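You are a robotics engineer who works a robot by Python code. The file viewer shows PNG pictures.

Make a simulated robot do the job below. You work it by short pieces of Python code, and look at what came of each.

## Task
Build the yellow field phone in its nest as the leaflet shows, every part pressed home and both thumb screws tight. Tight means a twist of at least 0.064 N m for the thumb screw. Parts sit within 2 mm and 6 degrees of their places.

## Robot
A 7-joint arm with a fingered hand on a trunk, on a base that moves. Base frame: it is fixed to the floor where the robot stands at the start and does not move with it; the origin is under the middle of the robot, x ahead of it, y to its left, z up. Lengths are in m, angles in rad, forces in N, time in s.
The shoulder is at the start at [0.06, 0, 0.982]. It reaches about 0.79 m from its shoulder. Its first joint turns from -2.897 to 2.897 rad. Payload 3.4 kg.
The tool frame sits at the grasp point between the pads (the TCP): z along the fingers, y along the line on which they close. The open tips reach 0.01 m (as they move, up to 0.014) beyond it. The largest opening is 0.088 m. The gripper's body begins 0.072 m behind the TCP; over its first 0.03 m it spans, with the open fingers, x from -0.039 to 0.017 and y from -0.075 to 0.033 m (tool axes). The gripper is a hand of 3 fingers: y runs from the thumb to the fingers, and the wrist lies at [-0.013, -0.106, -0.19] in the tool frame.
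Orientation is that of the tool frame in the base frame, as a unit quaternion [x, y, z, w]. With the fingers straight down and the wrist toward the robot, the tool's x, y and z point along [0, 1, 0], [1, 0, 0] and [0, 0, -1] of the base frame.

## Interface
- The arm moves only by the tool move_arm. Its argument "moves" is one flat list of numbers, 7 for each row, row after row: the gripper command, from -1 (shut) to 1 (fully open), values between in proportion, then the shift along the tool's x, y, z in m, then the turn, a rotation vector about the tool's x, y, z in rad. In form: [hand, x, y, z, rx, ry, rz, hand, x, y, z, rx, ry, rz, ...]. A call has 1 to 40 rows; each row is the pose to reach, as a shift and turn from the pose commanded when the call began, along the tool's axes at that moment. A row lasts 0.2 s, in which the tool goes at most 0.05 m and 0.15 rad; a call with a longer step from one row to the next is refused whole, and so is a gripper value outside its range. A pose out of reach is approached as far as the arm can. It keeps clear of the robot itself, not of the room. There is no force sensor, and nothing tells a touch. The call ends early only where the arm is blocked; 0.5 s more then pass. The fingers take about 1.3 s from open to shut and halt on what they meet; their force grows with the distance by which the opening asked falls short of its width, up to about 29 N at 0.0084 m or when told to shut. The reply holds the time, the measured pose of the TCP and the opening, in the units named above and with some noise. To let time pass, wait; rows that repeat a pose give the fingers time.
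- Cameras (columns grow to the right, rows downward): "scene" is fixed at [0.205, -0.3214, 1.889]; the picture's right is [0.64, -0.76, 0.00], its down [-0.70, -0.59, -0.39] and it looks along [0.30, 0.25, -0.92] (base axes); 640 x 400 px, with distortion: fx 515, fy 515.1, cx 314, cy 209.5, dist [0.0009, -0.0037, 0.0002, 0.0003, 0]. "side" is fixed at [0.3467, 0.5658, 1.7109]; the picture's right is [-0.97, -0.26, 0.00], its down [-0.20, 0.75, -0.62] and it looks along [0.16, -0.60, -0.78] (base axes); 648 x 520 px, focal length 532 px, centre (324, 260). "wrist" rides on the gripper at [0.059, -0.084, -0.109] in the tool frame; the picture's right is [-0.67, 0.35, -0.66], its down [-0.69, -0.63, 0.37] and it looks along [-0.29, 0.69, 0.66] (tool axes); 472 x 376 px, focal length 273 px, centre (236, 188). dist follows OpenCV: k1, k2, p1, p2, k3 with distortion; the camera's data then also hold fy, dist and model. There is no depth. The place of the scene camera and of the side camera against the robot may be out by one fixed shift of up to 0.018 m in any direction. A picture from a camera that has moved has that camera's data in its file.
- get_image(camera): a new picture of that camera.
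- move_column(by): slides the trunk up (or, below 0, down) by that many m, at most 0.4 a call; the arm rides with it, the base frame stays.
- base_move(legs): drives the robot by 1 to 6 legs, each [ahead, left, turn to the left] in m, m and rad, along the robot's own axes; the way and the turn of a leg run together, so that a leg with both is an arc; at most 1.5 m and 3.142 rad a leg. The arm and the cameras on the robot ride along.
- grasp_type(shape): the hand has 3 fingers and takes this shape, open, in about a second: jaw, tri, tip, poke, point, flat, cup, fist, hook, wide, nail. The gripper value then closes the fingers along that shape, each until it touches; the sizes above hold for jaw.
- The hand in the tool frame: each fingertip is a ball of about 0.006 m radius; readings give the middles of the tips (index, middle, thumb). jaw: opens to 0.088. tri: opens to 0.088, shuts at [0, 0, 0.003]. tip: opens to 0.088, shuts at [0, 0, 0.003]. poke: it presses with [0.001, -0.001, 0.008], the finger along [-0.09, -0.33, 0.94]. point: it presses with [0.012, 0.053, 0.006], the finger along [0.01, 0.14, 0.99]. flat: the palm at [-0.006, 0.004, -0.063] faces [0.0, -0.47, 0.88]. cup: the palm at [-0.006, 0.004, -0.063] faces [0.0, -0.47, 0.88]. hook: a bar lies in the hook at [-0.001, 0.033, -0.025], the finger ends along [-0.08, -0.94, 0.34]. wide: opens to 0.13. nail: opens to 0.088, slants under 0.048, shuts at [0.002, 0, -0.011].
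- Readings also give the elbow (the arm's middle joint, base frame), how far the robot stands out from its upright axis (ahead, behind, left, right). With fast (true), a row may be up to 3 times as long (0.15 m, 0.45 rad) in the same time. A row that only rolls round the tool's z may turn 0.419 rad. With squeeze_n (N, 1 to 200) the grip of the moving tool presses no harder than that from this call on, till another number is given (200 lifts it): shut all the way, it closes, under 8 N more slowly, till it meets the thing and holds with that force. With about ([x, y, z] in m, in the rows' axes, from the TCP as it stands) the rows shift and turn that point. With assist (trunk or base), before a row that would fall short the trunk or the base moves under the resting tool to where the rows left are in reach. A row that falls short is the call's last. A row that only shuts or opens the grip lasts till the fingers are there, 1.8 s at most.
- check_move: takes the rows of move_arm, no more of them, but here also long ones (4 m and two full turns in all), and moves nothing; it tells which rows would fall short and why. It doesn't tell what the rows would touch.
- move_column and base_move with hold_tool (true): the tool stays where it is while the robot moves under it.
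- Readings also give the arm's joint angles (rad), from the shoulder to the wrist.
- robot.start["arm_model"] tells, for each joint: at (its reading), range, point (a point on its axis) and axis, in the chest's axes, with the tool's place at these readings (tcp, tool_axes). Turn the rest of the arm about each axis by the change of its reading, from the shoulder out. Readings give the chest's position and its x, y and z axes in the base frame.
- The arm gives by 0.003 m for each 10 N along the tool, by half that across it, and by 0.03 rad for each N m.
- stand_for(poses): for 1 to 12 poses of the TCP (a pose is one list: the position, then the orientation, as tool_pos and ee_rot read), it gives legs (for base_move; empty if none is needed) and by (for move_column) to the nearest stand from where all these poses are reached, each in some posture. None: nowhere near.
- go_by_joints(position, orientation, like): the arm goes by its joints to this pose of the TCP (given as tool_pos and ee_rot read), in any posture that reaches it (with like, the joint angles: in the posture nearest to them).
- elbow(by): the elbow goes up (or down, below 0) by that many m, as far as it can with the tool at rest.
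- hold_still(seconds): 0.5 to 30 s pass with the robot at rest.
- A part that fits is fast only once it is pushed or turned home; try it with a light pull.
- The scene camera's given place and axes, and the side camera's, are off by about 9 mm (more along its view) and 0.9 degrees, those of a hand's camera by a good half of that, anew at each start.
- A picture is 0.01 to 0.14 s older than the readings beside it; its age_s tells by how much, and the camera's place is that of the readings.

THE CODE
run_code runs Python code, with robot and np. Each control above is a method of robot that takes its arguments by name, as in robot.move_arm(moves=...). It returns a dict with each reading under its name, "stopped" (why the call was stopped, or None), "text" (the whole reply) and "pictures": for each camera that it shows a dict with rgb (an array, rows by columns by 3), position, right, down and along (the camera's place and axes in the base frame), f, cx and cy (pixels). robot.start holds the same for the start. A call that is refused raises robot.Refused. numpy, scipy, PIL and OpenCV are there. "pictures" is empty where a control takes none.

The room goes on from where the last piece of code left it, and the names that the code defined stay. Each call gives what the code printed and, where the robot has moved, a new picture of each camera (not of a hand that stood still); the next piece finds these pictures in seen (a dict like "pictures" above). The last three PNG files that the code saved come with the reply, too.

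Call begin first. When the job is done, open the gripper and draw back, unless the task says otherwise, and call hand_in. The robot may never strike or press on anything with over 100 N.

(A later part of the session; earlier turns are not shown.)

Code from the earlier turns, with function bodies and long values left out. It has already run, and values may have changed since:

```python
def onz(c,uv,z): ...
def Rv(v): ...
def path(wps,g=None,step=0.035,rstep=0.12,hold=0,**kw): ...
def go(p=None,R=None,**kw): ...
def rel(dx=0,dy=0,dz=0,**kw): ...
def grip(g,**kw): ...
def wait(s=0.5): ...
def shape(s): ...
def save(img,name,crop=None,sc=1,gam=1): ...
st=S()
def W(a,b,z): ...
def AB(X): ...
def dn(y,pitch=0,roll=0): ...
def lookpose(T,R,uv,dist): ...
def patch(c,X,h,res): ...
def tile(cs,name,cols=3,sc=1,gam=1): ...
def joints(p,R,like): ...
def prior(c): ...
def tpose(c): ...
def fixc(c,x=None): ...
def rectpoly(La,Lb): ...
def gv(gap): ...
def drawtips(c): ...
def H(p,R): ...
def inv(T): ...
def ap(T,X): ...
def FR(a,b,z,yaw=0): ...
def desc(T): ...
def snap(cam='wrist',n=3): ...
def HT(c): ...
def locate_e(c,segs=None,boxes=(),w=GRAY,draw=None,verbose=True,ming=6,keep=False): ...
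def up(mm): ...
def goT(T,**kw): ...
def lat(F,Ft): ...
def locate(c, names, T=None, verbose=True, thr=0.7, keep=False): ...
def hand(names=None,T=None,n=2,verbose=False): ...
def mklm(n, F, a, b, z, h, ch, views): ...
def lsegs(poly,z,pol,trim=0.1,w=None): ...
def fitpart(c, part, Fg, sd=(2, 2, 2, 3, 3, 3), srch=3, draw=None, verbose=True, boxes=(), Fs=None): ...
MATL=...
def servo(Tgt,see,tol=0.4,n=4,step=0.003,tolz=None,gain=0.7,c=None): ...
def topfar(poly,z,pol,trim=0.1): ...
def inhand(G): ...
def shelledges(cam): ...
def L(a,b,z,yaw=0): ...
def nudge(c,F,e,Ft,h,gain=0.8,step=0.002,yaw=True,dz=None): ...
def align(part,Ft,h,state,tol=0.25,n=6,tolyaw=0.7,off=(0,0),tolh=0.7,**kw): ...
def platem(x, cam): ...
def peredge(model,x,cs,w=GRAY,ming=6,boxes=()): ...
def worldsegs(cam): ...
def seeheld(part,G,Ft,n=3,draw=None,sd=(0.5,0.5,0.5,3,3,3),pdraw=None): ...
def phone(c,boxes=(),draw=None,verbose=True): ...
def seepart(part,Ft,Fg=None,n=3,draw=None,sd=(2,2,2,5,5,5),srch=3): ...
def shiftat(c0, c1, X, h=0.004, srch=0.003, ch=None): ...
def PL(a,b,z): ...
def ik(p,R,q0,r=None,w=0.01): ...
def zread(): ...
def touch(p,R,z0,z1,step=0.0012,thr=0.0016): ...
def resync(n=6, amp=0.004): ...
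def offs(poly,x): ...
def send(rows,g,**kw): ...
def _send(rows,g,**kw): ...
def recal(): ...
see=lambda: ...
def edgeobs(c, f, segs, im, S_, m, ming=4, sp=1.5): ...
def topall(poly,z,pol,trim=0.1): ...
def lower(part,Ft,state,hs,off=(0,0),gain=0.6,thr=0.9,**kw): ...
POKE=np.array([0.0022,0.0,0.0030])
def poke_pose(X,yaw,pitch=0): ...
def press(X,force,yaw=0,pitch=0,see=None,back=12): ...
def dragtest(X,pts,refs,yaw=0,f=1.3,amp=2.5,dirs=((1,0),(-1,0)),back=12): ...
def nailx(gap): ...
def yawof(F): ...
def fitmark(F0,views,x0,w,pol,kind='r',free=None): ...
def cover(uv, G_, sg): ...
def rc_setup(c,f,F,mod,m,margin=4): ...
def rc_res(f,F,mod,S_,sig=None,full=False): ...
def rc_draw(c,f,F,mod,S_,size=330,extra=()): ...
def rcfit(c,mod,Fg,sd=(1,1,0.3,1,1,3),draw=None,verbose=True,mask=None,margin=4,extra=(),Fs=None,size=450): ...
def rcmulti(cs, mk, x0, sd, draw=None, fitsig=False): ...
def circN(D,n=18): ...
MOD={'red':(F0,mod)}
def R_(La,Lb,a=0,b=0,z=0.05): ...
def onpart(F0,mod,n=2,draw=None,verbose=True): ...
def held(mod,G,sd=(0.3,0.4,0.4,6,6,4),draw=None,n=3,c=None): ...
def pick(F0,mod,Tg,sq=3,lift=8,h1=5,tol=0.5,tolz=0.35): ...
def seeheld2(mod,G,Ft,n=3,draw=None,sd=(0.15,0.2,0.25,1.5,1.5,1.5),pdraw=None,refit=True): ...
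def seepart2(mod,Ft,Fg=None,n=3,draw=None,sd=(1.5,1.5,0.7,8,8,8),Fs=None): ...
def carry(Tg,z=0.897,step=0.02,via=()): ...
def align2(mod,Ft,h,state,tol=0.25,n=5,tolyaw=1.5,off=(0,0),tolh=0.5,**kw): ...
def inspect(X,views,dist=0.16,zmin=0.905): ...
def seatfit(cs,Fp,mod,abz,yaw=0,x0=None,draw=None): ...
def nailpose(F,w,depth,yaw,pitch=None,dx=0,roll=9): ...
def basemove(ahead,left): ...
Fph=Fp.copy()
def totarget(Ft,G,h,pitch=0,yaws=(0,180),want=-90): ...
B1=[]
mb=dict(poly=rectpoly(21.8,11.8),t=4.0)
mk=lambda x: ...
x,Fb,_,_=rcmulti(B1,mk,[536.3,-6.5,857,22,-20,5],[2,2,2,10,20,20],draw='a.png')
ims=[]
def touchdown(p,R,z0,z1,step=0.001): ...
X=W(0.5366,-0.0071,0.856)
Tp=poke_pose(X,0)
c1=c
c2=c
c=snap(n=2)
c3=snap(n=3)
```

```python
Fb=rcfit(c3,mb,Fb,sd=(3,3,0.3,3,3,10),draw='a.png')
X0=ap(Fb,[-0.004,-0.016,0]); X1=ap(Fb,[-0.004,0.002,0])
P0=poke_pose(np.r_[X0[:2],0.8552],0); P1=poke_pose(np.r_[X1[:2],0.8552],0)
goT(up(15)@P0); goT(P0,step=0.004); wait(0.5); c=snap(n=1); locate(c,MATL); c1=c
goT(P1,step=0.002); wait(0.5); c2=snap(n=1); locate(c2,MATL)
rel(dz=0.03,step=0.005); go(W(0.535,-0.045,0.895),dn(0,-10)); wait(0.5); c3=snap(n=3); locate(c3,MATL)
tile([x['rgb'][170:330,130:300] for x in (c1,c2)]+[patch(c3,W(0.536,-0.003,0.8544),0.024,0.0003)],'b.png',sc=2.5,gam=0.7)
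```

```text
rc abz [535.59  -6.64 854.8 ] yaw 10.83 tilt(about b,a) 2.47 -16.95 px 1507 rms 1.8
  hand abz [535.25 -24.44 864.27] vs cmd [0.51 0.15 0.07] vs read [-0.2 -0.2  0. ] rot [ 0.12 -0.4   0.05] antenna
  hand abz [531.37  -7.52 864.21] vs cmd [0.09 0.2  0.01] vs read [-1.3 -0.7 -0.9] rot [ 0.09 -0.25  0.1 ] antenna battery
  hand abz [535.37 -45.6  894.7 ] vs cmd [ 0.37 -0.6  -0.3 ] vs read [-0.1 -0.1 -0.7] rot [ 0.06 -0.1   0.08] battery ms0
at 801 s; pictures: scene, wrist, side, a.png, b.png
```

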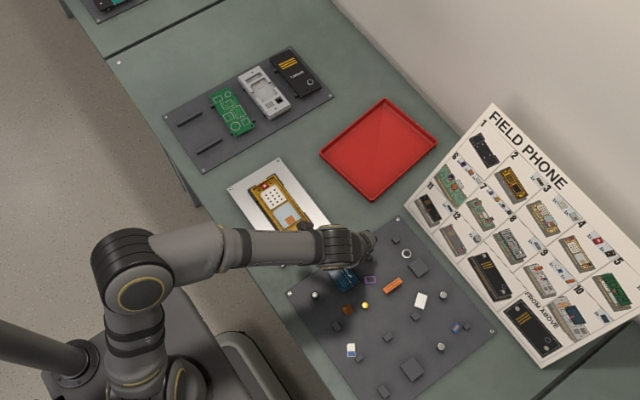

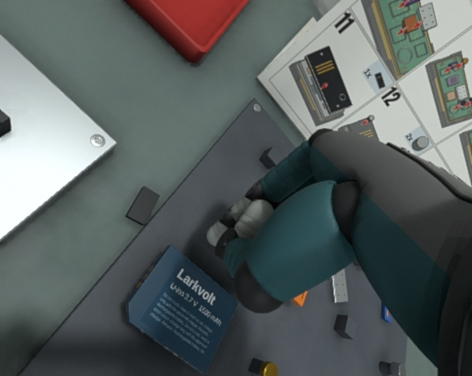

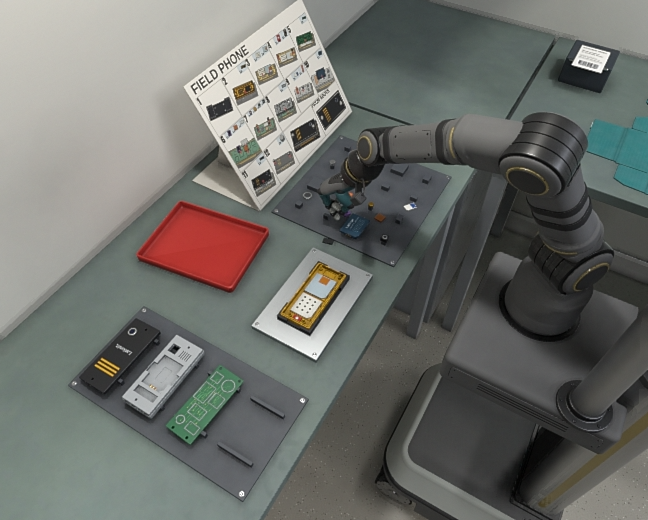

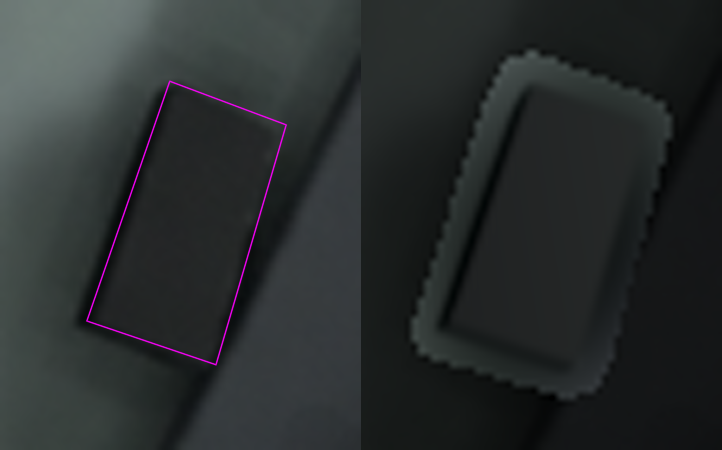

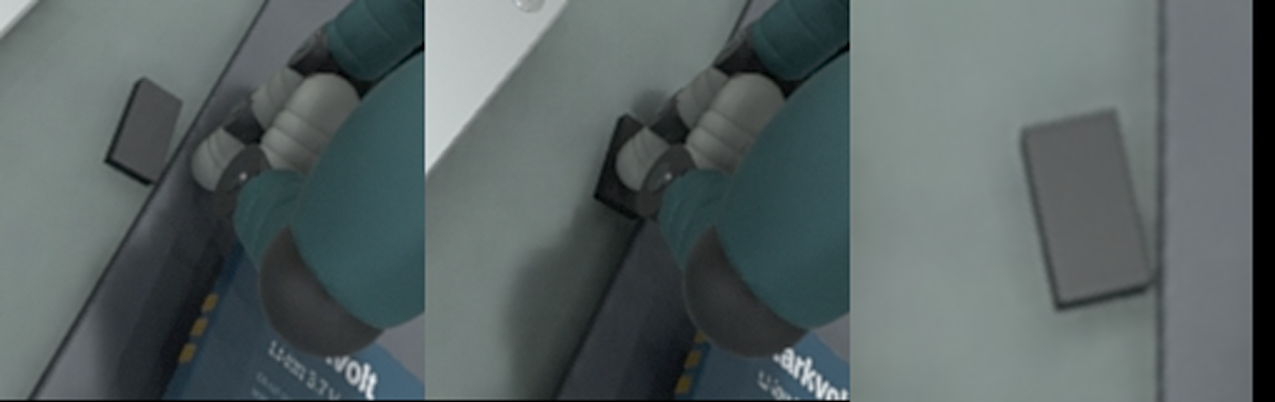

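```python
import inspect as _ins
print(desc(Fb), mb, MOD['black'][1])
print(st.last['text'])
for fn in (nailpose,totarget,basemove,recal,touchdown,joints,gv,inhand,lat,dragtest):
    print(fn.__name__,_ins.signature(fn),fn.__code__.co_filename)
save(c3,'a.png',sc=2,gam=0.8)
s1=snap('scene',2); s2=snap('side',2); save(s1,'b.png',sc=2); save(s2,'c.png',sc=2)
```

```text
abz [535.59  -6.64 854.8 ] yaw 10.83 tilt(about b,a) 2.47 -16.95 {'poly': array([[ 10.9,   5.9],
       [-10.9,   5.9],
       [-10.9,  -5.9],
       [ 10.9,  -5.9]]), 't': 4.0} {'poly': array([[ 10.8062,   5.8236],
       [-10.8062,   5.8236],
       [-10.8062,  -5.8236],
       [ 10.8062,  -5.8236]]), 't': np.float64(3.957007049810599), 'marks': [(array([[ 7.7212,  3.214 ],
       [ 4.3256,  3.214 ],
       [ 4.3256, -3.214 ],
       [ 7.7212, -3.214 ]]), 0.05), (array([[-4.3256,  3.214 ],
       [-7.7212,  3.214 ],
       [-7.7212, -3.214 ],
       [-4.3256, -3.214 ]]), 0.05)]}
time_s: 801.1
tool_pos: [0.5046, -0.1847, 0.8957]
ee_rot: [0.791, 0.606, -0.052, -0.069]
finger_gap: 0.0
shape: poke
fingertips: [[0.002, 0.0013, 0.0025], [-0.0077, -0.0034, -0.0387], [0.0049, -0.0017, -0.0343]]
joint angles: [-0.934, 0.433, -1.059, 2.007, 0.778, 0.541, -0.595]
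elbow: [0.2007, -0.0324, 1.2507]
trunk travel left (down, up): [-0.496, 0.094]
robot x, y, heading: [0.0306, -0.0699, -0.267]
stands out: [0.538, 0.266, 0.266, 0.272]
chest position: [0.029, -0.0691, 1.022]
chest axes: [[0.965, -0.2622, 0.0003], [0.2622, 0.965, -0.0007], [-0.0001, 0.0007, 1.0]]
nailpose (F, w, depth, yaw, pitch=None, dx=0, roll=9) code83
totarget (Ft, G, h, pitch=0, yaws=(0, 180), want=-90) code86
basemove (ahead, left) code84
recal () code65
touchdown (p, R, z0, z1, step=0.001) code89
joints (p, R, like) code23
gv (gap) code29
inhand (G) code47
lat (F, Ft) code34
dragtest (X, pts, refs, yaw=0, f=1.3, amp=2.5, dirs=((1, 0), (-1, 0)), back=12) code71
at 801 s; pictures: a.png, b.png, c.png
```

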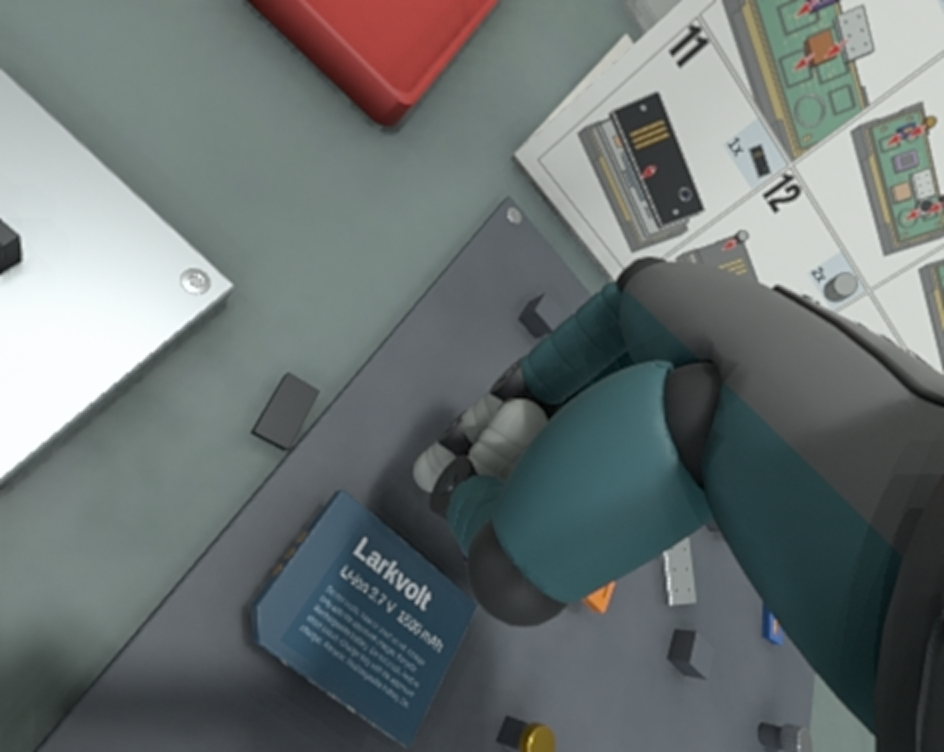

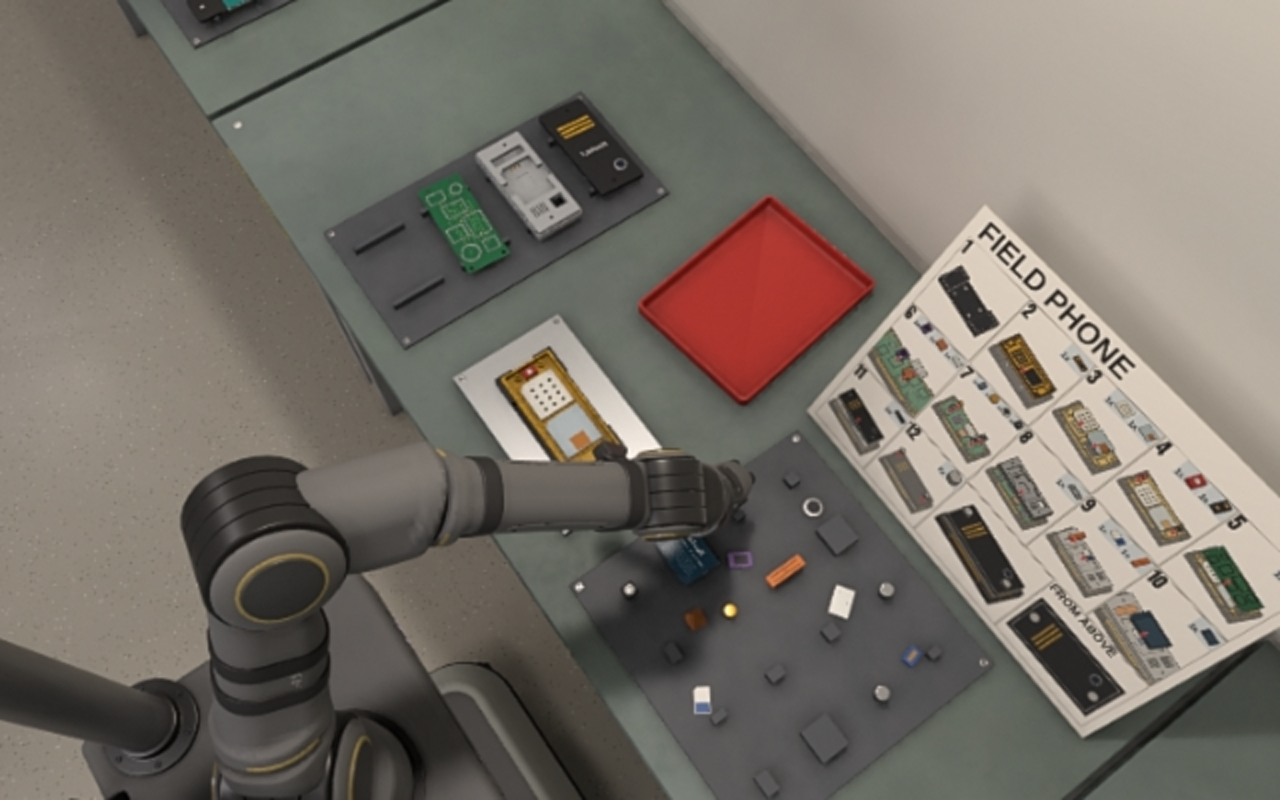

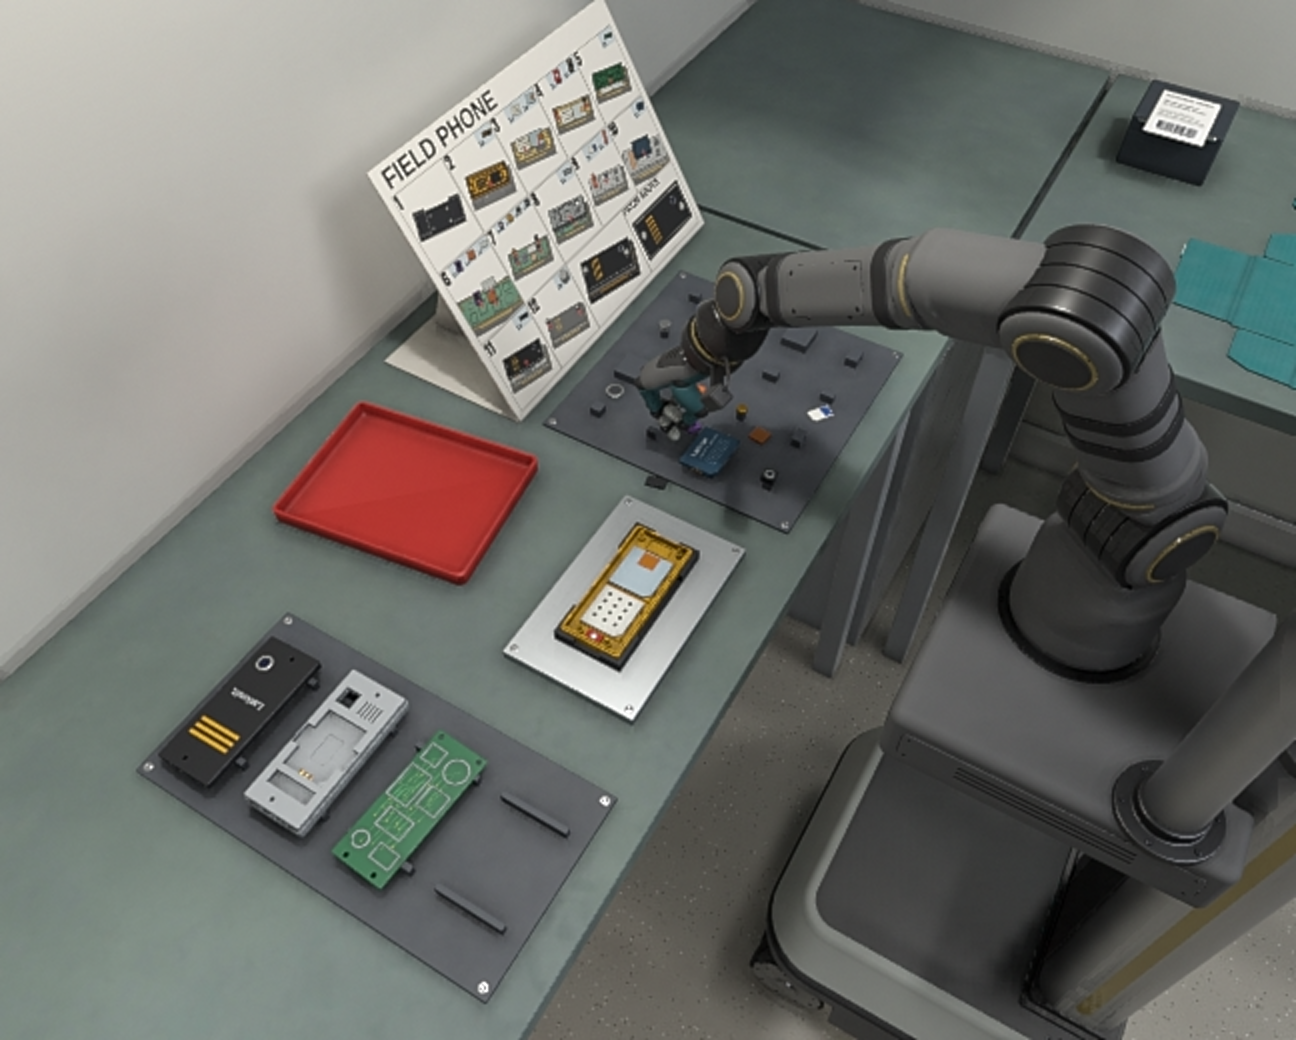

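```python
X=W(0.5356,-0.0066,0.8544); cs=[]
rel(dz=0.015)
for y,pt,uv in ((0,-10,(170,190)),(-50,0,(170,170)),(40,0,(170,200))):
    R=dn(y,pt); d=0.13; p=lookpose(X,R,uv,d)
    while p[2]<0.895: d+=0.005; p=lookpose(X,R,uv,d)
    path([(np.r_[st.p[:2],max(st.p[2],0.9)],st.R),(p,R)]); wait(0.5); c=snap(n=3)
    locate_e(c,boxes=[(Fph,62,140,0,10)]); locate(c,MATL,keep=True); cs.append(c)
mk=lambda x:(FR(535.6,-6.6,854.4,11)@H(x[:3]/1e3,Rv(np.radians(x[3:]))),mb)
x,Fb,_,ims=rcmulti(cs,mk,np.zeros(6),[2,2,1,8,8,8],draw='a.png'); print(desc(Fb))
tile(cs,'b.png')
```

```text
hand abz [519.4  -41.93 897.72] vs cmd [0.42 0.08 0.18] rot [ 0.04 -0.1   0.07] n 97 mad 0.05 sd [0.29 0.11 0.47]
  hand abz [519.24 -42.06 897.95] vs cmd [ 0.26 -0.05  0.41] vs read [-0.5 -0.5  0.7] rot [ 0.03 -0.08  0.09] battery gold ms0
edgefit: too few
  hand abz [476.96  -4.9  896.95] vs cmd [-0.56  0.5   0.35] vs read [0.1 0.3 0.2] rot [-0.1  -0.05 -0.3 ] speaker antenna ms0
  hand abz [540.6  -42.95 895.33] vs cmd [ 0.15 -0.06 -0.95] rot [-0.06 -0.11 -0.15] n 128 mad 0.1 sd [0.4  0.19 0.48]
  hand abz [540.69 -43.18 895.39] vs cmd [ 0.25 -0.3  -0.89] vs read [ 0.1 -0.9 -0.8] rot [-0.07 -0.11 -0.15] battery
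[ 0.37 -0.84 -1.12 -2.23  0.65  1.2 ] rms 2.2 3
abz [536.13  -7.35 853.28] yaw 12.19 tilt(about b,a) 0.67 -2.22
at 810 s; pictures: scene, wrist, side, a.png, b.png
```

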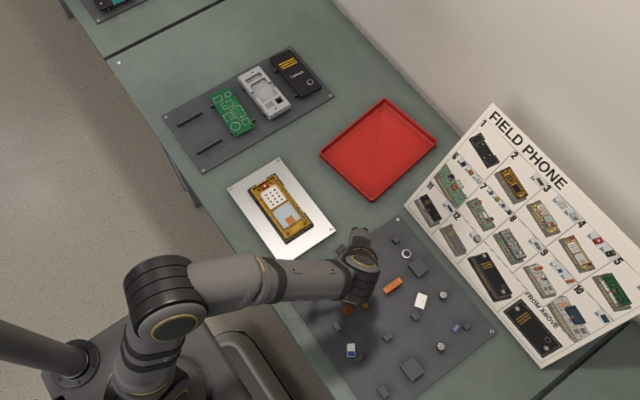

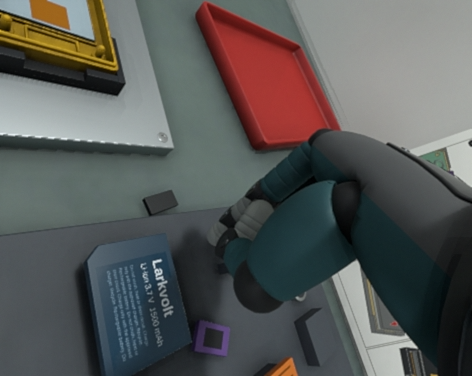

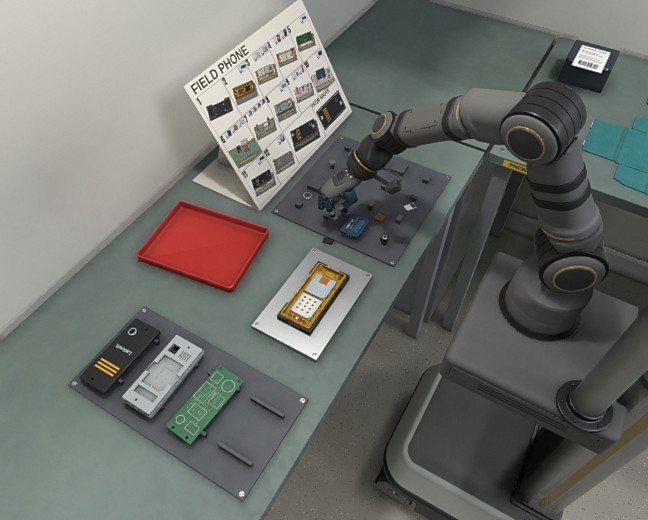

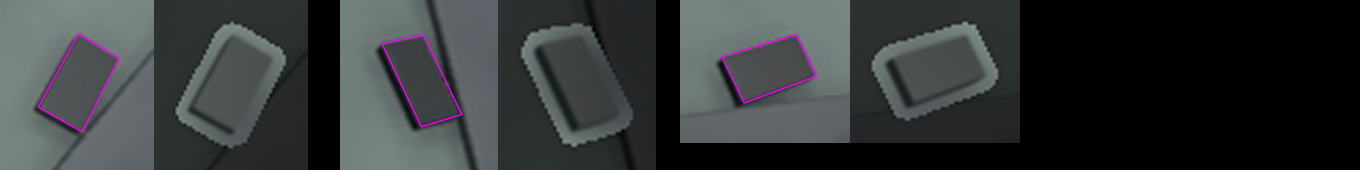

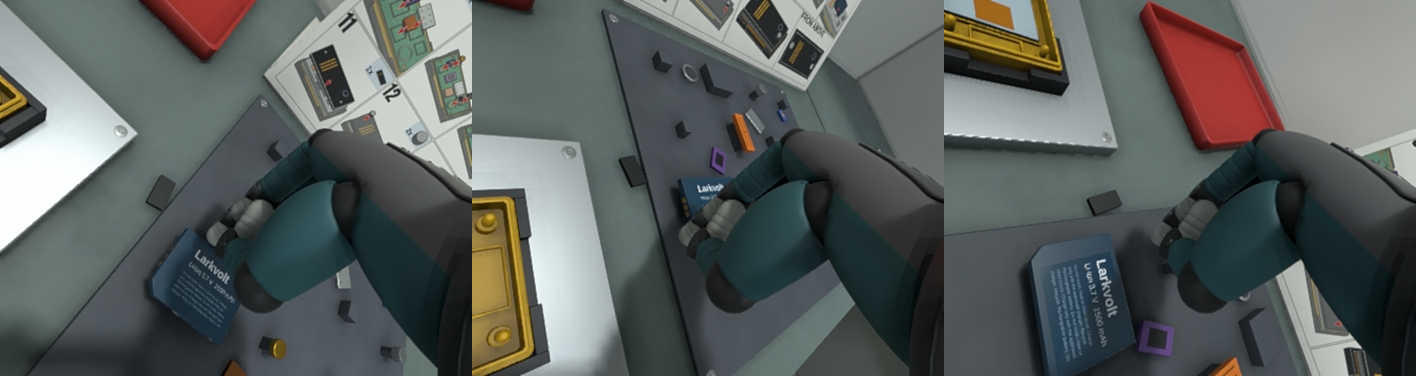

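```python
for c in st.shots:
    if c.get('shape')=='nail' and c.get('cam')=='wrist':
        t=c['tips']*1e3
        print(c['id'],(AB(c['cp'])*1e3).round(1),t[0].round(1),t[2].round(1),round(np.linalg.norm(t[0]-t[2]),1))
```

```text
960.] [  2.6  11.9 -10.1] [  2.  -12.6 -10.3] 24.5
115 [430.  139.  860.9] [  1.7  17.6 -10.8] [  1.1 -18.  -11.2] 35.6
116 [430.  139.  859.4] [  1.7  17.6 -10.8] [  1.1 -18.  -11.2] 35.6
117 [430.  139.  858.4] [  1.7  17.6 -10.8] [  1.1 -18.  -11.2] 35.6
118 [430.  139.  857.4] [  1.5  16.8 -11.4] [  1.1 -18.  -11.2] 34.8
119 [430.  139.  856.4] [  1.5  16.8 -11.4] [  1.1 -18.  -11.2] 34.8
120 [430.  139.  855.4] [  1.   17.3 -11. ] [  1.1 -18.  -11.2] 35.3
121 [430.  139.  853.9] [  1.   17.3 -11. ] [  1.1 -17.5 -10.8] 34.8
122 [430.  139.  863.9] [  2.7  16.9 -10. ] [  1.1 -17.5 -10.8] 34.4
123 [430.  139.  862.4] [  2.7  16.9 -10. ] [  1.1 -17.5 -10.8] 34.4
124 [430.  139.  861.4] [  2.7  16.9 -10. ] [  1.1 -17.5 -10.8] 34.4
125 [430.  139.  860.4] [  2.7  16.9 -10. ] [  1.1 -17.5 -10.8] 34.4
126 [430.  139.  859.4] [  2.7  16.9 -10. ] [  2.  -17.  -12.4] 34.0
127 [430.  139.  858.4] [  2.7  16.9 -10. ] [  0.6 -17.3 -11.5] 34.3
128 [430.  139.  856.9] [  2.7  16.9 -10. ] [  1.7 -16.9 -12.1] 33.9
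129 [430.  139.  863.9] [  2.7  16.9 -10. ] [  1.8 -17.9 -12.3] 34.9
130 [430.  139.  862.4] [  2.7  16.9 -10. ] [  1.8 -17.9 -12.3] 34.9
131 [430.  139.  861.4] [  2.7  16.9 -10. ] [  1.8 -17.9 -12.3] 34.9
132 [430.  139.  860.4] [  1.9  16.8 -11.6] [  1.8 -17.9 -12.3] 34.7
133 [430.  139.  859.4] [  1.9  16.8 -11.6] [  1.8 -17.9 -12.3] 34.7
134 [430.  139.  858.4] [  1.9  16.8 -11.6] [  1.8 -17.9 -12.3] 34.7
135 [430.  139.  856.9] [  1.6  16.2 -10.9] [  1.8 -17.9 -12.3] 34.1
136 [ 640.6 -134.7  877. ] [  1.3  27.7 -10.3] [  0.3 -28.9 -11.4] 56.6
137 [ 640.1 -133.6  877.1] [  1.3  27.7 -10.3] [  0.3 -28.9 -11.4] 56.6
138 [ 640.7 -134.7  876.8] [  1.3  27.7 -10.3] [  0.3 -28.9 -11.4] 56.6
139 [ 640.5 -134.2  864.9] [  1.3  27.7 -10.3] [  0.3 -28.9 -11.4] 56.6
140 [ 640.5 -134.2  864.9] [ -0.5  25.9 -10.6] [ -0.4 -27.4 -10.2] 53.3
141 [ 640.5 -134.2  876.9] [ -0.5  25.9 -10.6] [ -0.4 -27.4 -10.2] 53.3
142 [ 640.5 -134.2  876.9] [ -0.5  25.9 -10.6] [ -0.4 -27.4 -10.2] 53.3
143 [ 640.5 -134.2  876.9] [ -0.5  25.9 -10.6] [ -0.4 -27.4 -10.2] 53.3
144 [482.5 167.7 883. ] [ -0.5  25.9 -10.6] [ -0.4 -27.4 -10.2] 53.3
145 [482.5 167.7 883. ] [ -0.5  25.9 -10.6] [ -0.4 -27.4 -10.2] 53.3
146 [482.4 167.1 875.9] [ -0.5  25.9 -10.6] [ -0.4 -27.4 -10.2] 53.3
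147 [482.5 167.4 876.1] [ -0.5  25.9 -10.6] [ -0.4 -27.4 -10.2] 53.3
148 [482.6 167.7 876.3] [ -0.5  25.9 -10.6] [ -0.4 -27.4 -10.2] 53.3
149 [482.6 168.  876.4] [ -0.5  25.9 -10.6] [ -0.4 -27.4 -10.2] 53.3
150 [482.7 168.3 876.6] [ -0.5  25.9 -10.6] [ -0.4 -27.4 -10.2] 53.3
151 [482.8 168.8 877.5] [ -0.5  25.9 -10.6] [ -0.4 -27.4 -10.2] 53.3
152 [482.8 168.8 877.5] [ -0.5  25.9 -10.6] [ -0.4 -27.4 -10.2] 53.3
153 [482.8 168.8 877.5] [ -0.5  25.9 -10.6] [ -0.4 -27.4 -10.2] 53.3
154 [482.8 168.5 877.5] [ -0.5  25.9 -10.6] [ -0.4 -27.4 -10.2] 53.3
155 [482.8 168.2 877.5] [ -0.5  25.9 -10.6] [ -0.4 -27.4 -10.2] 53.3
156 [482.8 167.9 877.5] [ -0.5  25.9 -10.6] [ -0.4 -27.4 -10.2] 53.3
157 [482.5 167.9 877.5] [ -0.5  25.9 -10.6] [ -0.4 -27.4 -10.2] 53.3
158 [482.2 167.9 877.5] [ -0.5  25.9 -10.6] [ -0.4 -27.4 -10.2] 53.3
159 [481.9 167.9 877.5] [ -0.5  25.9 -10.6] [ -0.4 -27.4 -10.2] 53.3
160 [481.9 167.9 877.5] [ -0.5  25.9 -10.6] [ -0.4 -27.4 -10.2] 53.3
161 [482.  168.1 874.9] [ -0.5  25.9 -10.6] [ -0.4 -27.4 -10.2] 53.3
162 [482.3 168.  872.9] [ -0.5  25.9 -10.6] [ -0.4 -27.4 -10.2] 53.3
163 [482.3 168.  871.4] [ -0.5  25.9 -10.6] [  0.3 -27.2 -12.1] 53.1
164 [482.3 168.  870.2] [ -0.5  25.9 -10.6] [  0.3 -27.2 -12.1] 53.1
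165 [482.3 168.  873.2] [ -0.5  25.9 -10.6] [  0.6 -27.  -11.1] 52.9
166 [482.3 168.  873.2] [ 0.5 28.6 -9.8] [ -0.1 -29.8 -10.9] 58.4
167 [482.3 168.  893.2] [ 0.5 28.6 -9.8] [ -0.1 -29.8 -10.9] 58.4
183 [401. 160. 855.] [  2.2  10.2 -10.5] [  1.9 -12.3 -11.3] 22.5
184 [398.  160.  857.4] [ 1.8 11.5 -9.8] [  1.9 -12.3 -11.3] 23.8
185 [398. 160. 855.] [  2.1  11.5 -10.8] [  1.9 -12.3 -11.3] 23.8
186 [395.  160.  852.6] [  2.8  10.  -10.7] [  1.9 -12.3 -11.3] 22.3
187 [392.  160.  852.6] [  2.4  10.4 -11.6] [  1.9 -12.3 -11.3] 22.7
188 [388.  160.  852.6] [ 1.7 10.7 -9.3] [  1.9 -12.3 -11.3] 23.1
189 [383.  160.  859.8] [  3.1  12.2 -10. ] [  1.9 -12.3 -11.3] 24.6
190 [480. 167. 900.] [  0.5  28.3 -10.9] [  0.2 -28.8 -11.2] 57.1
191 [490.6 170.1 906.3] [  0.5  28.3 -10.9] [  0.2 -28.8 -11.2] 57.1
192 [482.9 168.  906.3] [  0.5  28.3 -10.9] [  0.2 -28.8 -11.2] 57.1
193 [485.7 172.9 902.3] [  0.5  28.3 -10.9] [  0.2 -28.8 -11.2] 57.1
194 [487.8 165.2 902.3] [  0.5  28.3 -10.9] [  0.2 -28.8 -11.2] 57.1
195 [486.7 169.  906.3] [  0.5  28.3 -10.9] [  0.2 -28.8 -11.2] 57.1
196 [486.7 169.  902.3] [  0.5  28.3 -10.9] [  0.2 -28.8 -11.2] 57.1
197 [483.1 167.1 878.1] [  0.5  28.3 -10.9] [  0.2 -28.8 -11.2] 57.1
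198 [483.1 167.1 873.1] [  0.5  28.3 -10.9] [  0.2 -28.8 -11.2] 57.1
199 [483.1 167.1 871.6] [  0.5  28.3 -10.9] [  0.2 -28.8 -11.2] 57.1
200 [483.1 167.1 870.1] [  0.5  28.3 -10.9] [  0.2 -28.8 -11.2] 57.1
201 [483.1 167.1 869.1] [  0.5  28.3 -10.9] [  0.5 -27.3 -10.6] 55.6
202 [483.1 167.1 869.1] [  0.1  27.  -11.4] [  0.2 -27.5 -11.2] 54.5
203 [483.1 167.1 870.6] [ -0.2  26.1 -11.4] [ -0.6 -28.5 -10.9] 54.6
204 [483.1 167.1 872.1] [  1.3  24.  -10.9] [  0.3 -24.3 -10.7] 48.3
205 [482.1 168.  868.8] [-0.6 28.2 -9.7] [  0.6 -27.8 -11.7] 56.0
206 [482.1 168.  868.8] [  3.4   8.7 -11.4] [  0.5 -27.7 -10.8] 36.5
207 [482.1 168.  870.3] [  3.    3.3 -12.4] [  0.7 -23.4 -11.3] 26.8
208 [ 499.8 -281.8  877.4] [ -0.6  29.  -10.6] [  0.1 -29.7 -11. ] 58.7
209 [ 499.8 -281.8  873.4] [ -0.6  29.  -10.6] [  0.1 -29.7 -11. ] 58.7
210 [ 499.9 -282.1  865.6] [ -0.6  29.  -10.6] [  0.1 -29.7 -11. ] 58.7
211 [ 500.5 -281.4  866.3] [ -0.6  29.  -10.6] [  0.1 -29.7 -11. ] 58.7
212 [ 500.5 -281.4  866.3] [ 1.2 27.1 -9.9] [  0.8 -27.5 -11.2] 54.6
213 [ 500.5 -281.4  878.3] [  2.2   8.9 -10.1] [  1.5 -15.2 -10.7] 24.1
214 [ 500.5 -281.4  878.3] [ 0.8 29.8 -9.5] [  0.4 -29.6 -10.4] 59.4
215 [ 500.5 -283.   867.2] [ 0.8 29.8 -9.5] [  0.4 -29.6 -10.4] 59.4
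216 [ 501.  -283.2  864.3] [ 0.8 29.8 -9.5] [  0.4 -29.6 -10.4] 59.4
217 [ 501.  -283.2  864.3] [ -0.2  27.3 -10.6] [ -0.3 -27.8 -11.4] 55.1
218 [ 501.  -283.2  868.3] [ 0.  26.7 -9.6] [ -0.3 -27.8 -11.4] 54.5
219 [ 501.  -283.2  878.3] [ 0.  26.7 -9.6] [  0.8 -26.9 -11.5] 53.6
220 [481.9 115.4 879.3] [ 0.  26.7 -9.6] [  0.8 -26.9 -11.5] 53.6
221 [482.5 115.1 874.4] [ 0.  26.7 -9.6] [  0.8 -26.9 -11.5] 53.6
222 [483.2 114.7 875.6] [ 0.  26.7 -9.6] [  0.8 -26.9 -11.5] 53.6
223 [483.2 115.1 875.2] [ 0.  26.7 -9.6] [  0.8 -26.9 -11.5] 53.6
224 [483.4 115.  873.6] [ 0.  26.7 -9.6] [  0.8 -26.9 -11.5] 53.6
225 [483.6 115.  873.1] [ 0.  26.7 -9.6] [  0.8 -26.9 -11.5] 53.6
226 [483.7 115.  871.8] [ 0.  26.7 -9.6] [  0.8 -26.9 -11.5] 53.6
227 [483.7 115.  871.8] [  0.1  29.1 -10.5] [ -0.3 -29.2 -11.4] 58.3
228 [483.7 115.  901.8] [  0.1  29.1 -10.5] [ -0.2 -30.4 -11. ] 59.5
246 [ 567.5 -245.2  861.2] [  1.8  13.7 -11.3] [  1.8 -13.5 -11.5] 27.2
247 [ 567.5 -245.1  856.4] [  1.8  13.7 -11.3] [  1.8 -13.5 -11.5] 27.2
248 [ 567.8 -244.7  852.1] [  1.8  13.7 -11.3] [  1.8 -13.5 -11.5] 27.2
249 [ 567.8 -244.7  852.1] [  2.5   7.8 -10.8] [  1.8  -9.9 -10.1] 17.7
250 [ 567.8 -244.7  860.1] [ 2.3  8.1 -9.6] [  1.8  -9.9 -10.1] 18.0
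251 [483.  201.1 882.1] [ 2.3  8.1 -9.6] [  1.8  -9.9 -10.1] 18.0
252 [483.  201.1 882.1] [ 2.3  8.1 -9.6] [  1.8  -9.9 -10.1] 18.0
253 [482.6 200.7 875.5] [ 2.3  8.1 -9.6] [  1.8  -9.9 -10.1] 18.0
254 [482.6 200.7 887.5] [  1.2  22.5 -10.2] [  1.3 -24.3 -10.3] 46.8
272 [ 659.4 -247.4  862.6] [  2.1  14.7 -11. ] [  2.5 -14.5 -11.7] 29.2
273 [ 659.4 -247.4  855.6] [  2.1  14.7 -11. ] [  2.5 -14.5 -11.7] 29.2
274 [ 659.3 -247.3  850.7] [  2.1  14.7 -11. ] [  2.5 -14.5 -11.7] 29.2
275 [ 659.3 -247.3  850.7] [  2.8   8.7 -10.1] [  2.6 -12.1 -12.4] 20.9
276 [ 659.3 -247.3  858.7] [  2.8   8.7 -10.1] [  2.6 -12.1 -12.4] 20.9
277 [480.5  78.7 882.1] [  3.9   3.2 -10.3] [  2.4  -6.1 -10.9] 9.4
278 [480.5  78.7 882.1] [  3.9   3.2 -10.3] [  2.4  -6.1 -10.9] 9.4
at 810 s; pictures: none, as the robot has not moved
```

```python
go(W(0.536,-0.005,0.90),dn(12,0))
shape('tip'); print(st.last['fingertips'],st.last['finger_gap'])
rec=[]
for g in (-0.2,-0.3,-0.4,-0.5,-0.6,-0.7,-0.5,-0.4,-0.3):
    grip(g); t=np.array(st.last['fingertips'])*1e3; rec.append(t); print(g,st.last['finger_gap'],t.round(1).tolist())
print(np.mean(rec,0).round(2), [gv(x) for x in (22,28,0.022,0.028)])
c=snap(n=3); save(c,'a.png',sc=2,gam=0.8)
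```

```text
[[-0.0001, 0.0466, 0.0025], [-0.0077, -0.0034, -0.0387], [-0.0002, -0.0469, 0.0027]] 0.0802
-0.2 0.0359 [[0.1, 24.2, 2.5], [-7.7, -3.1, -40.1], [0.3, -24.9, 2.8]]
-0.3 0.0302 [[0.2, 22.2, 3.8], [-7.1, -3.3, -38.5], [0.5, -22.2, 1.8]]
-0.4 0.0261 [[0.2, 18.6, 3.9], [-6.9, -2.3, -39.9], [-0.3, -20.0, 3.0]]
-0.5 0.0215 [[-0.3, 17.4, 2.8], [-7.0, -2.8, -39.2], [0.7, -17.5, 3.0]]
-0.6 0.0159 [[0.8, 7.4, 0.4], [-7.2, -2.6, -42.1], [0.4, -8.0, 0.7]]
-0.7 0.014 [[0.0, 13.2, 3.2], [-6.8, -2.8, -38.6], [0.5, -13.0, 1.8]]
-0.5 0.0212 [[0.1, 17.1, 2.4], [-6.8, -2.8, -38.6], [0.7, -17.8, 1.9]]
-0.4 0.0256 [[0.0, 19.3, 3.3], [-6.8, -2.8, -38.6], [0.0, -19.2, 2.4]]
-0.3 0.0301 [[-0.2, 21.2, 2.6], [-6.8, -2.8, -38.6], [0.1, -21.1, 1.9]]
[[  0.1   17.84   2.77]
 [ -7.01  -2.81 -39.36]
 [  0.32 -18.19   2.14]] [1.0, 1.0, -0.5, -0.36363636363636354]
at 820 s; pictures: scene, wrist, side, a.png
```

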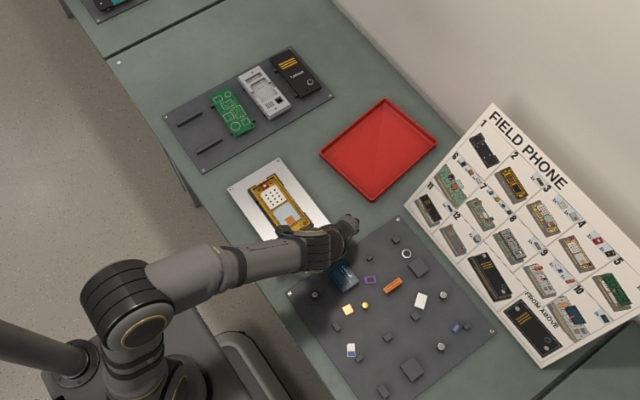

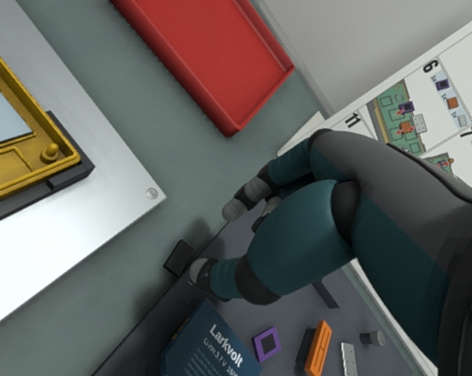

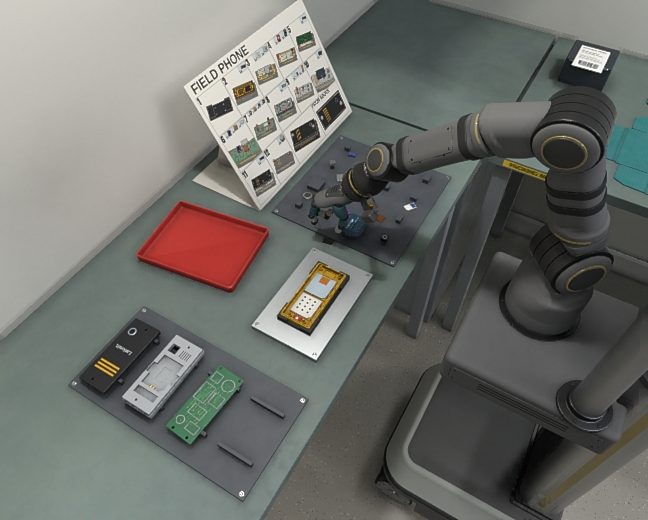

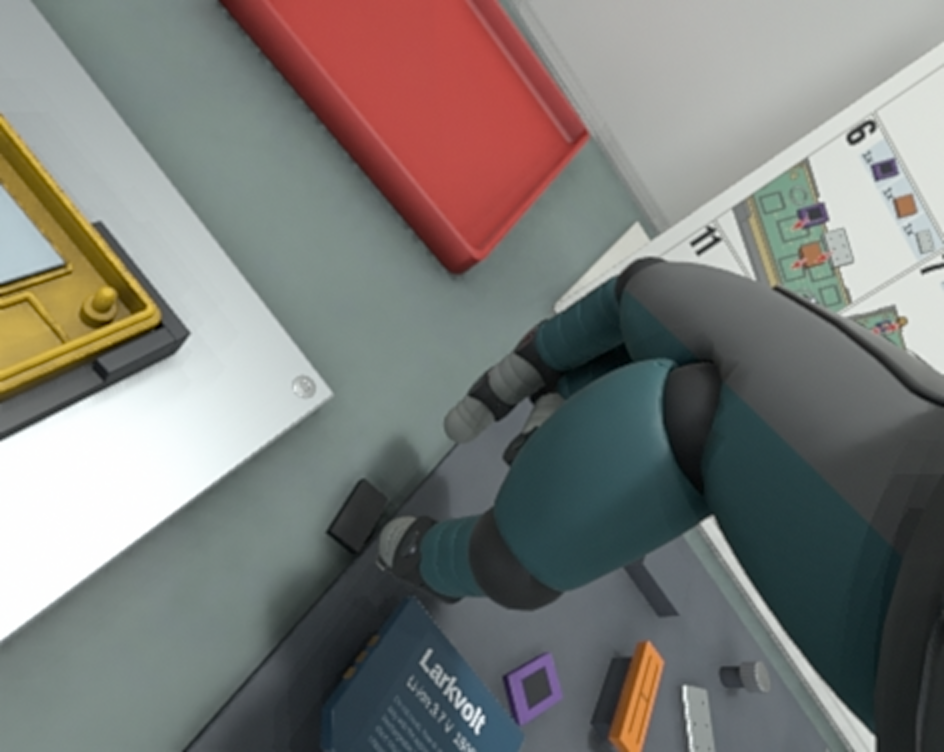

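```python
TIP=np.array([0.2,-0.2,2.75])/1e3
def tippose(X,yaw,pitch=1.2,roll=0):
    R=dn(yaw,pitch,roll); return H(np.array(X)-R@TIP,R)
def seew(n=2,lm=True,verbose=True,boxes=()):
    wait(0.5); c=snap(n=n); locate_e(c,boxes=[(Fph,62,140,0,st.ph_h)]+list(boxes),verbose=False)
    if lm: locate(c,MATL,keep=True,verbose=False)
    P_=tpose(c)[0]
    if verbose: print('  hand',(AB(P_)*1e3).round(2),'vs cmd',(AB(P_-c['cp'])*1e3).round(2),'vs read',(AB(P_-prior(c)[0])*1e3).round(1),(c['tips'][[0,2]]*1e3).round(1).tolist())
    return c
Fb=FR(536.1,-7.3,854.2,12.2)
Xc=ap(Fb,[0,0.0025,0]); Xc[2]=0.8504+0.0057
Tg=tippose(Xc,12.2); print(AB(Tg[:3,3])*1e3)
goT(up(12)@Tg,step=0.01); c=seew()
b=c['P']-c['cp']
for h in (5,2,0.8,-0.4):
    go(Tg[:3,3]-b*[1,1,0]+[0,0,h/1e3],step=0.002); c=seew(); b=0.5*(b+c['P']-c['cp'])
    Fx=rcfit(c,mb,Fb,sd=(1,1,0.3,0.04,0.04,1),draw='b.png'); print('   ',inhand(inv(HT(c))@Fx))
save(c,'a.png',crop=(120,130,320,330),sc=4,gam=0.8)
```

```text
[535.7531  -5.0219 858.8536]
  hand [535.49  -5.55 870.99] vs cmd [-0.26 -0.53  0.14] vs read [-0.7 -0.3 -0.1] [[-0.2, 21.2, 2.6], [0.1, -21.1, 1.9]]
  hand [535.81  -4.46 863.61] vs cmd [-0.2   0.03 -0.24] vs read [-0.8 -0.7 -0.3] [[-0.2, 21.2, 2.6], [0.1, -21.1, 1.9]]
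  rc abz [535.68  -7.05 854.13] yaw 11.97 tilt(about b,a) 0.00 -0.00 px 830 rms 1.2
    in hand xyz [-2.47 -0.85  9.47] tilt about y 0.2 about x 1.1
  hand [536.43  -6.22 860.71] vs cmd [ 0.45 -1.45 -0.14] vs read [ 0.5  0.7 -0.5] [[-0.2, 21.2, 2.6], [0.1, -21.1, 1.9]]
  rc abz [536.04  -7.8  854.2 ] yaw 11.97 tilt(about b,a) -0.00 -0.00 px 901 rms 1.3
    in hand xyz [-1.45 -0.84  6.5 ] tilt about y 0.1 about x 1.1
  hand [535.53  -5.39 860.11] vs cmd [-0.12 -1.21  0.45] vs read [-0.3 -1.2  0.5] [[-0.2, 21.2, 2.6], [0.1, -21.1, 1.9]]
  rc abz [535.82  -7.39 854.2 ] yaw 11.85 tilt(about b,a) -0.00 -0.00 px 868 rms 1.3
    in hand xyz [-2.   -0.24  5.91] tilt about y 0.1 about x 1.1
  hand [535.2   -5.03 860.23] vs cmd [-0.56 -1.03  1.78] vs read [-0.3 -1.3  0.4] [[-0.2, 21.2, 2.6], [-1.2, -22.2, 2.1]]
  rc abz [535.76  -7.4  854.2 ] yaw 11.84 tilt(about b,a) -0.00 -0.00 px 1004 rms 1.5
    in hand xyz [-2.43 -0.05  6.04] tilt about y 0.1 about x 1.0
at 827 s; pictures: scene, wrist, side, b.png, a.png
```

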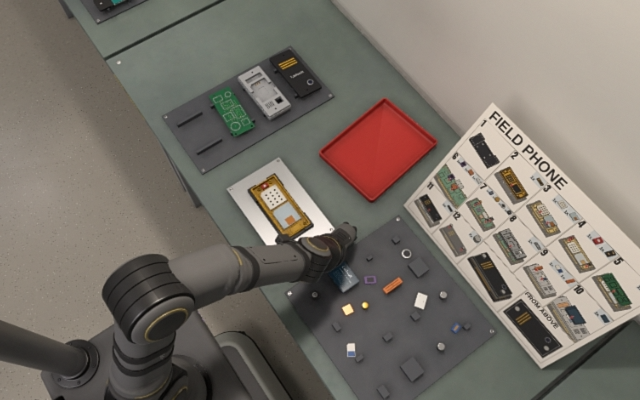

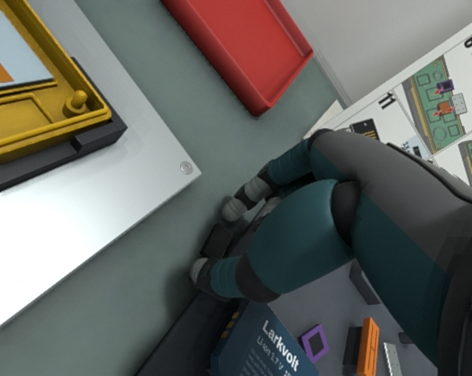

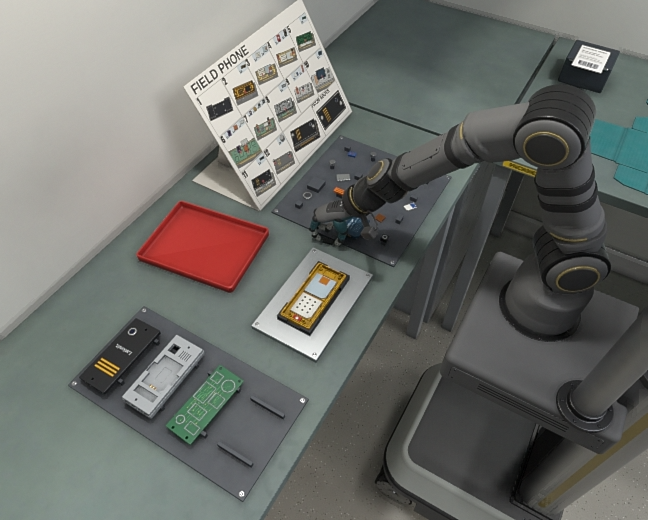

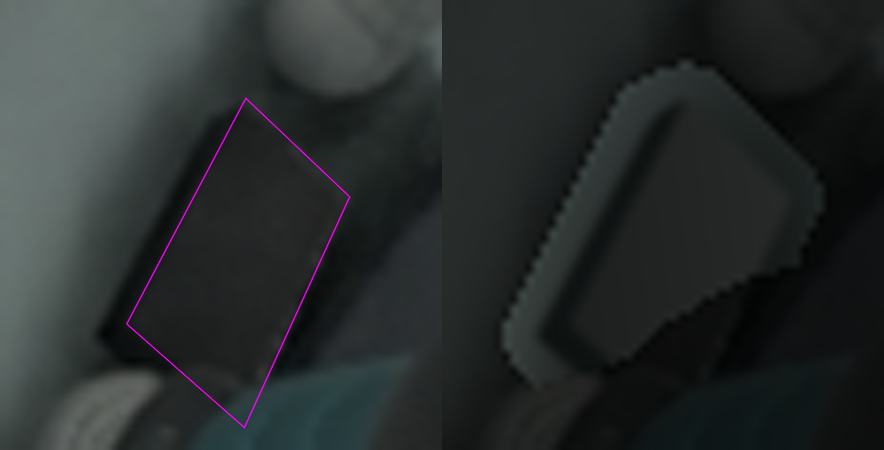

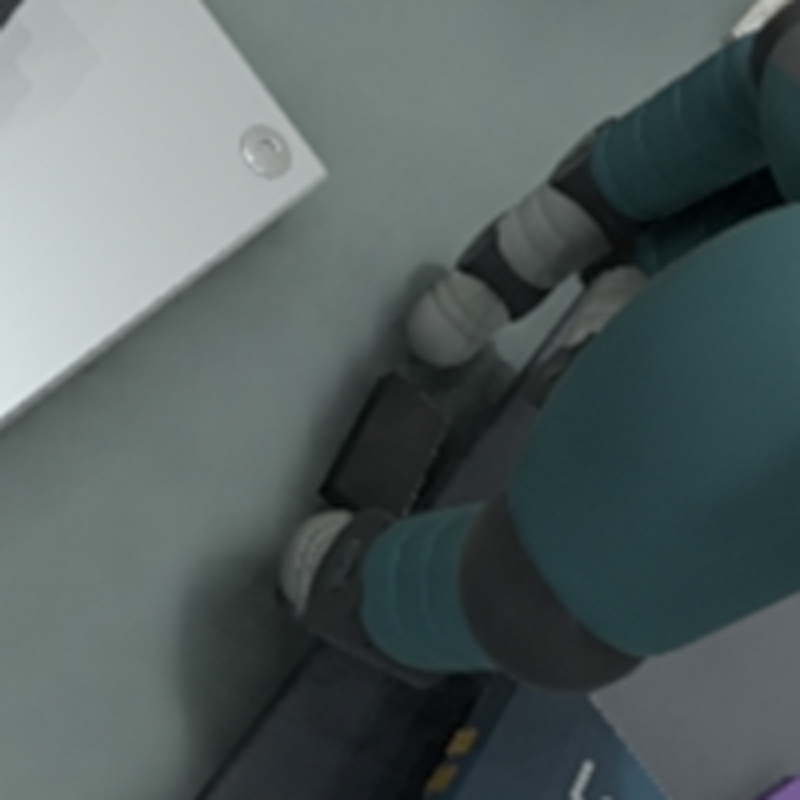

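```python
go(st.p+W(0,0.0003,0.0013),step=0.002)
grip(-1,squeeze_n=3); c=seew()
Fx=rcfit(c,mb,Fb,sd=(1,1,0.3,3,3,3),draw='b.png'); G=inv(HT(c))@Fx; print('   ',inhand(G),st.last['finger_gap'])
go(st.p+W(0.006,0.008,0.0005),step=0.003); c=seew()
Fx=rcfit(c,mb,HT(c)@G,sd=(1,1,0.3,3,3,3),draw='c.png'); G=inv(HT(c))@Fx; print('   ',inhand(G),st.last['finger_gap'])
save(c,'a.png',crop=(120,130,320,330),sc=4,gam=0.8)
```

```text
hand [534.98  -4.42 860.46] vs cmd [-0.78 -0.73  0.7 ] vs read [-0.4 -0.4  0.3] [[0.2, 6.9, 4.1], [0.1, -19.1, 1.7]]
  rc abz [535.54  -6.68 854.14] yaw 12.27 tilt(about b,a) -0.44 -0.20 px 282 rms 0.8
    in hand xyz [-2.31 -0.04  6.32] tilt about y -0.1 about x 0.7 0.012
  hand [539.21   2.29 861.49] vs cmd [-2.54 -2.01  1.24] vs read [-0.4 -0.9 -0.1] [[1.1, 2.5, 2.2], [-2.6, -16.7, 2.0]]
  rc abz [539.77  -0.5  855.2 ] yaw 13.52 tilt(about b,a) 0.14 -0.02 px 290 rms 1.2
    in hand xyz [-2.83 -0.15  6.3 ] tilt about y 0.2 about x 1.2 0.0099
at 832 s; pictures: scene, wrist, side, b.png, c.png, a.png
```

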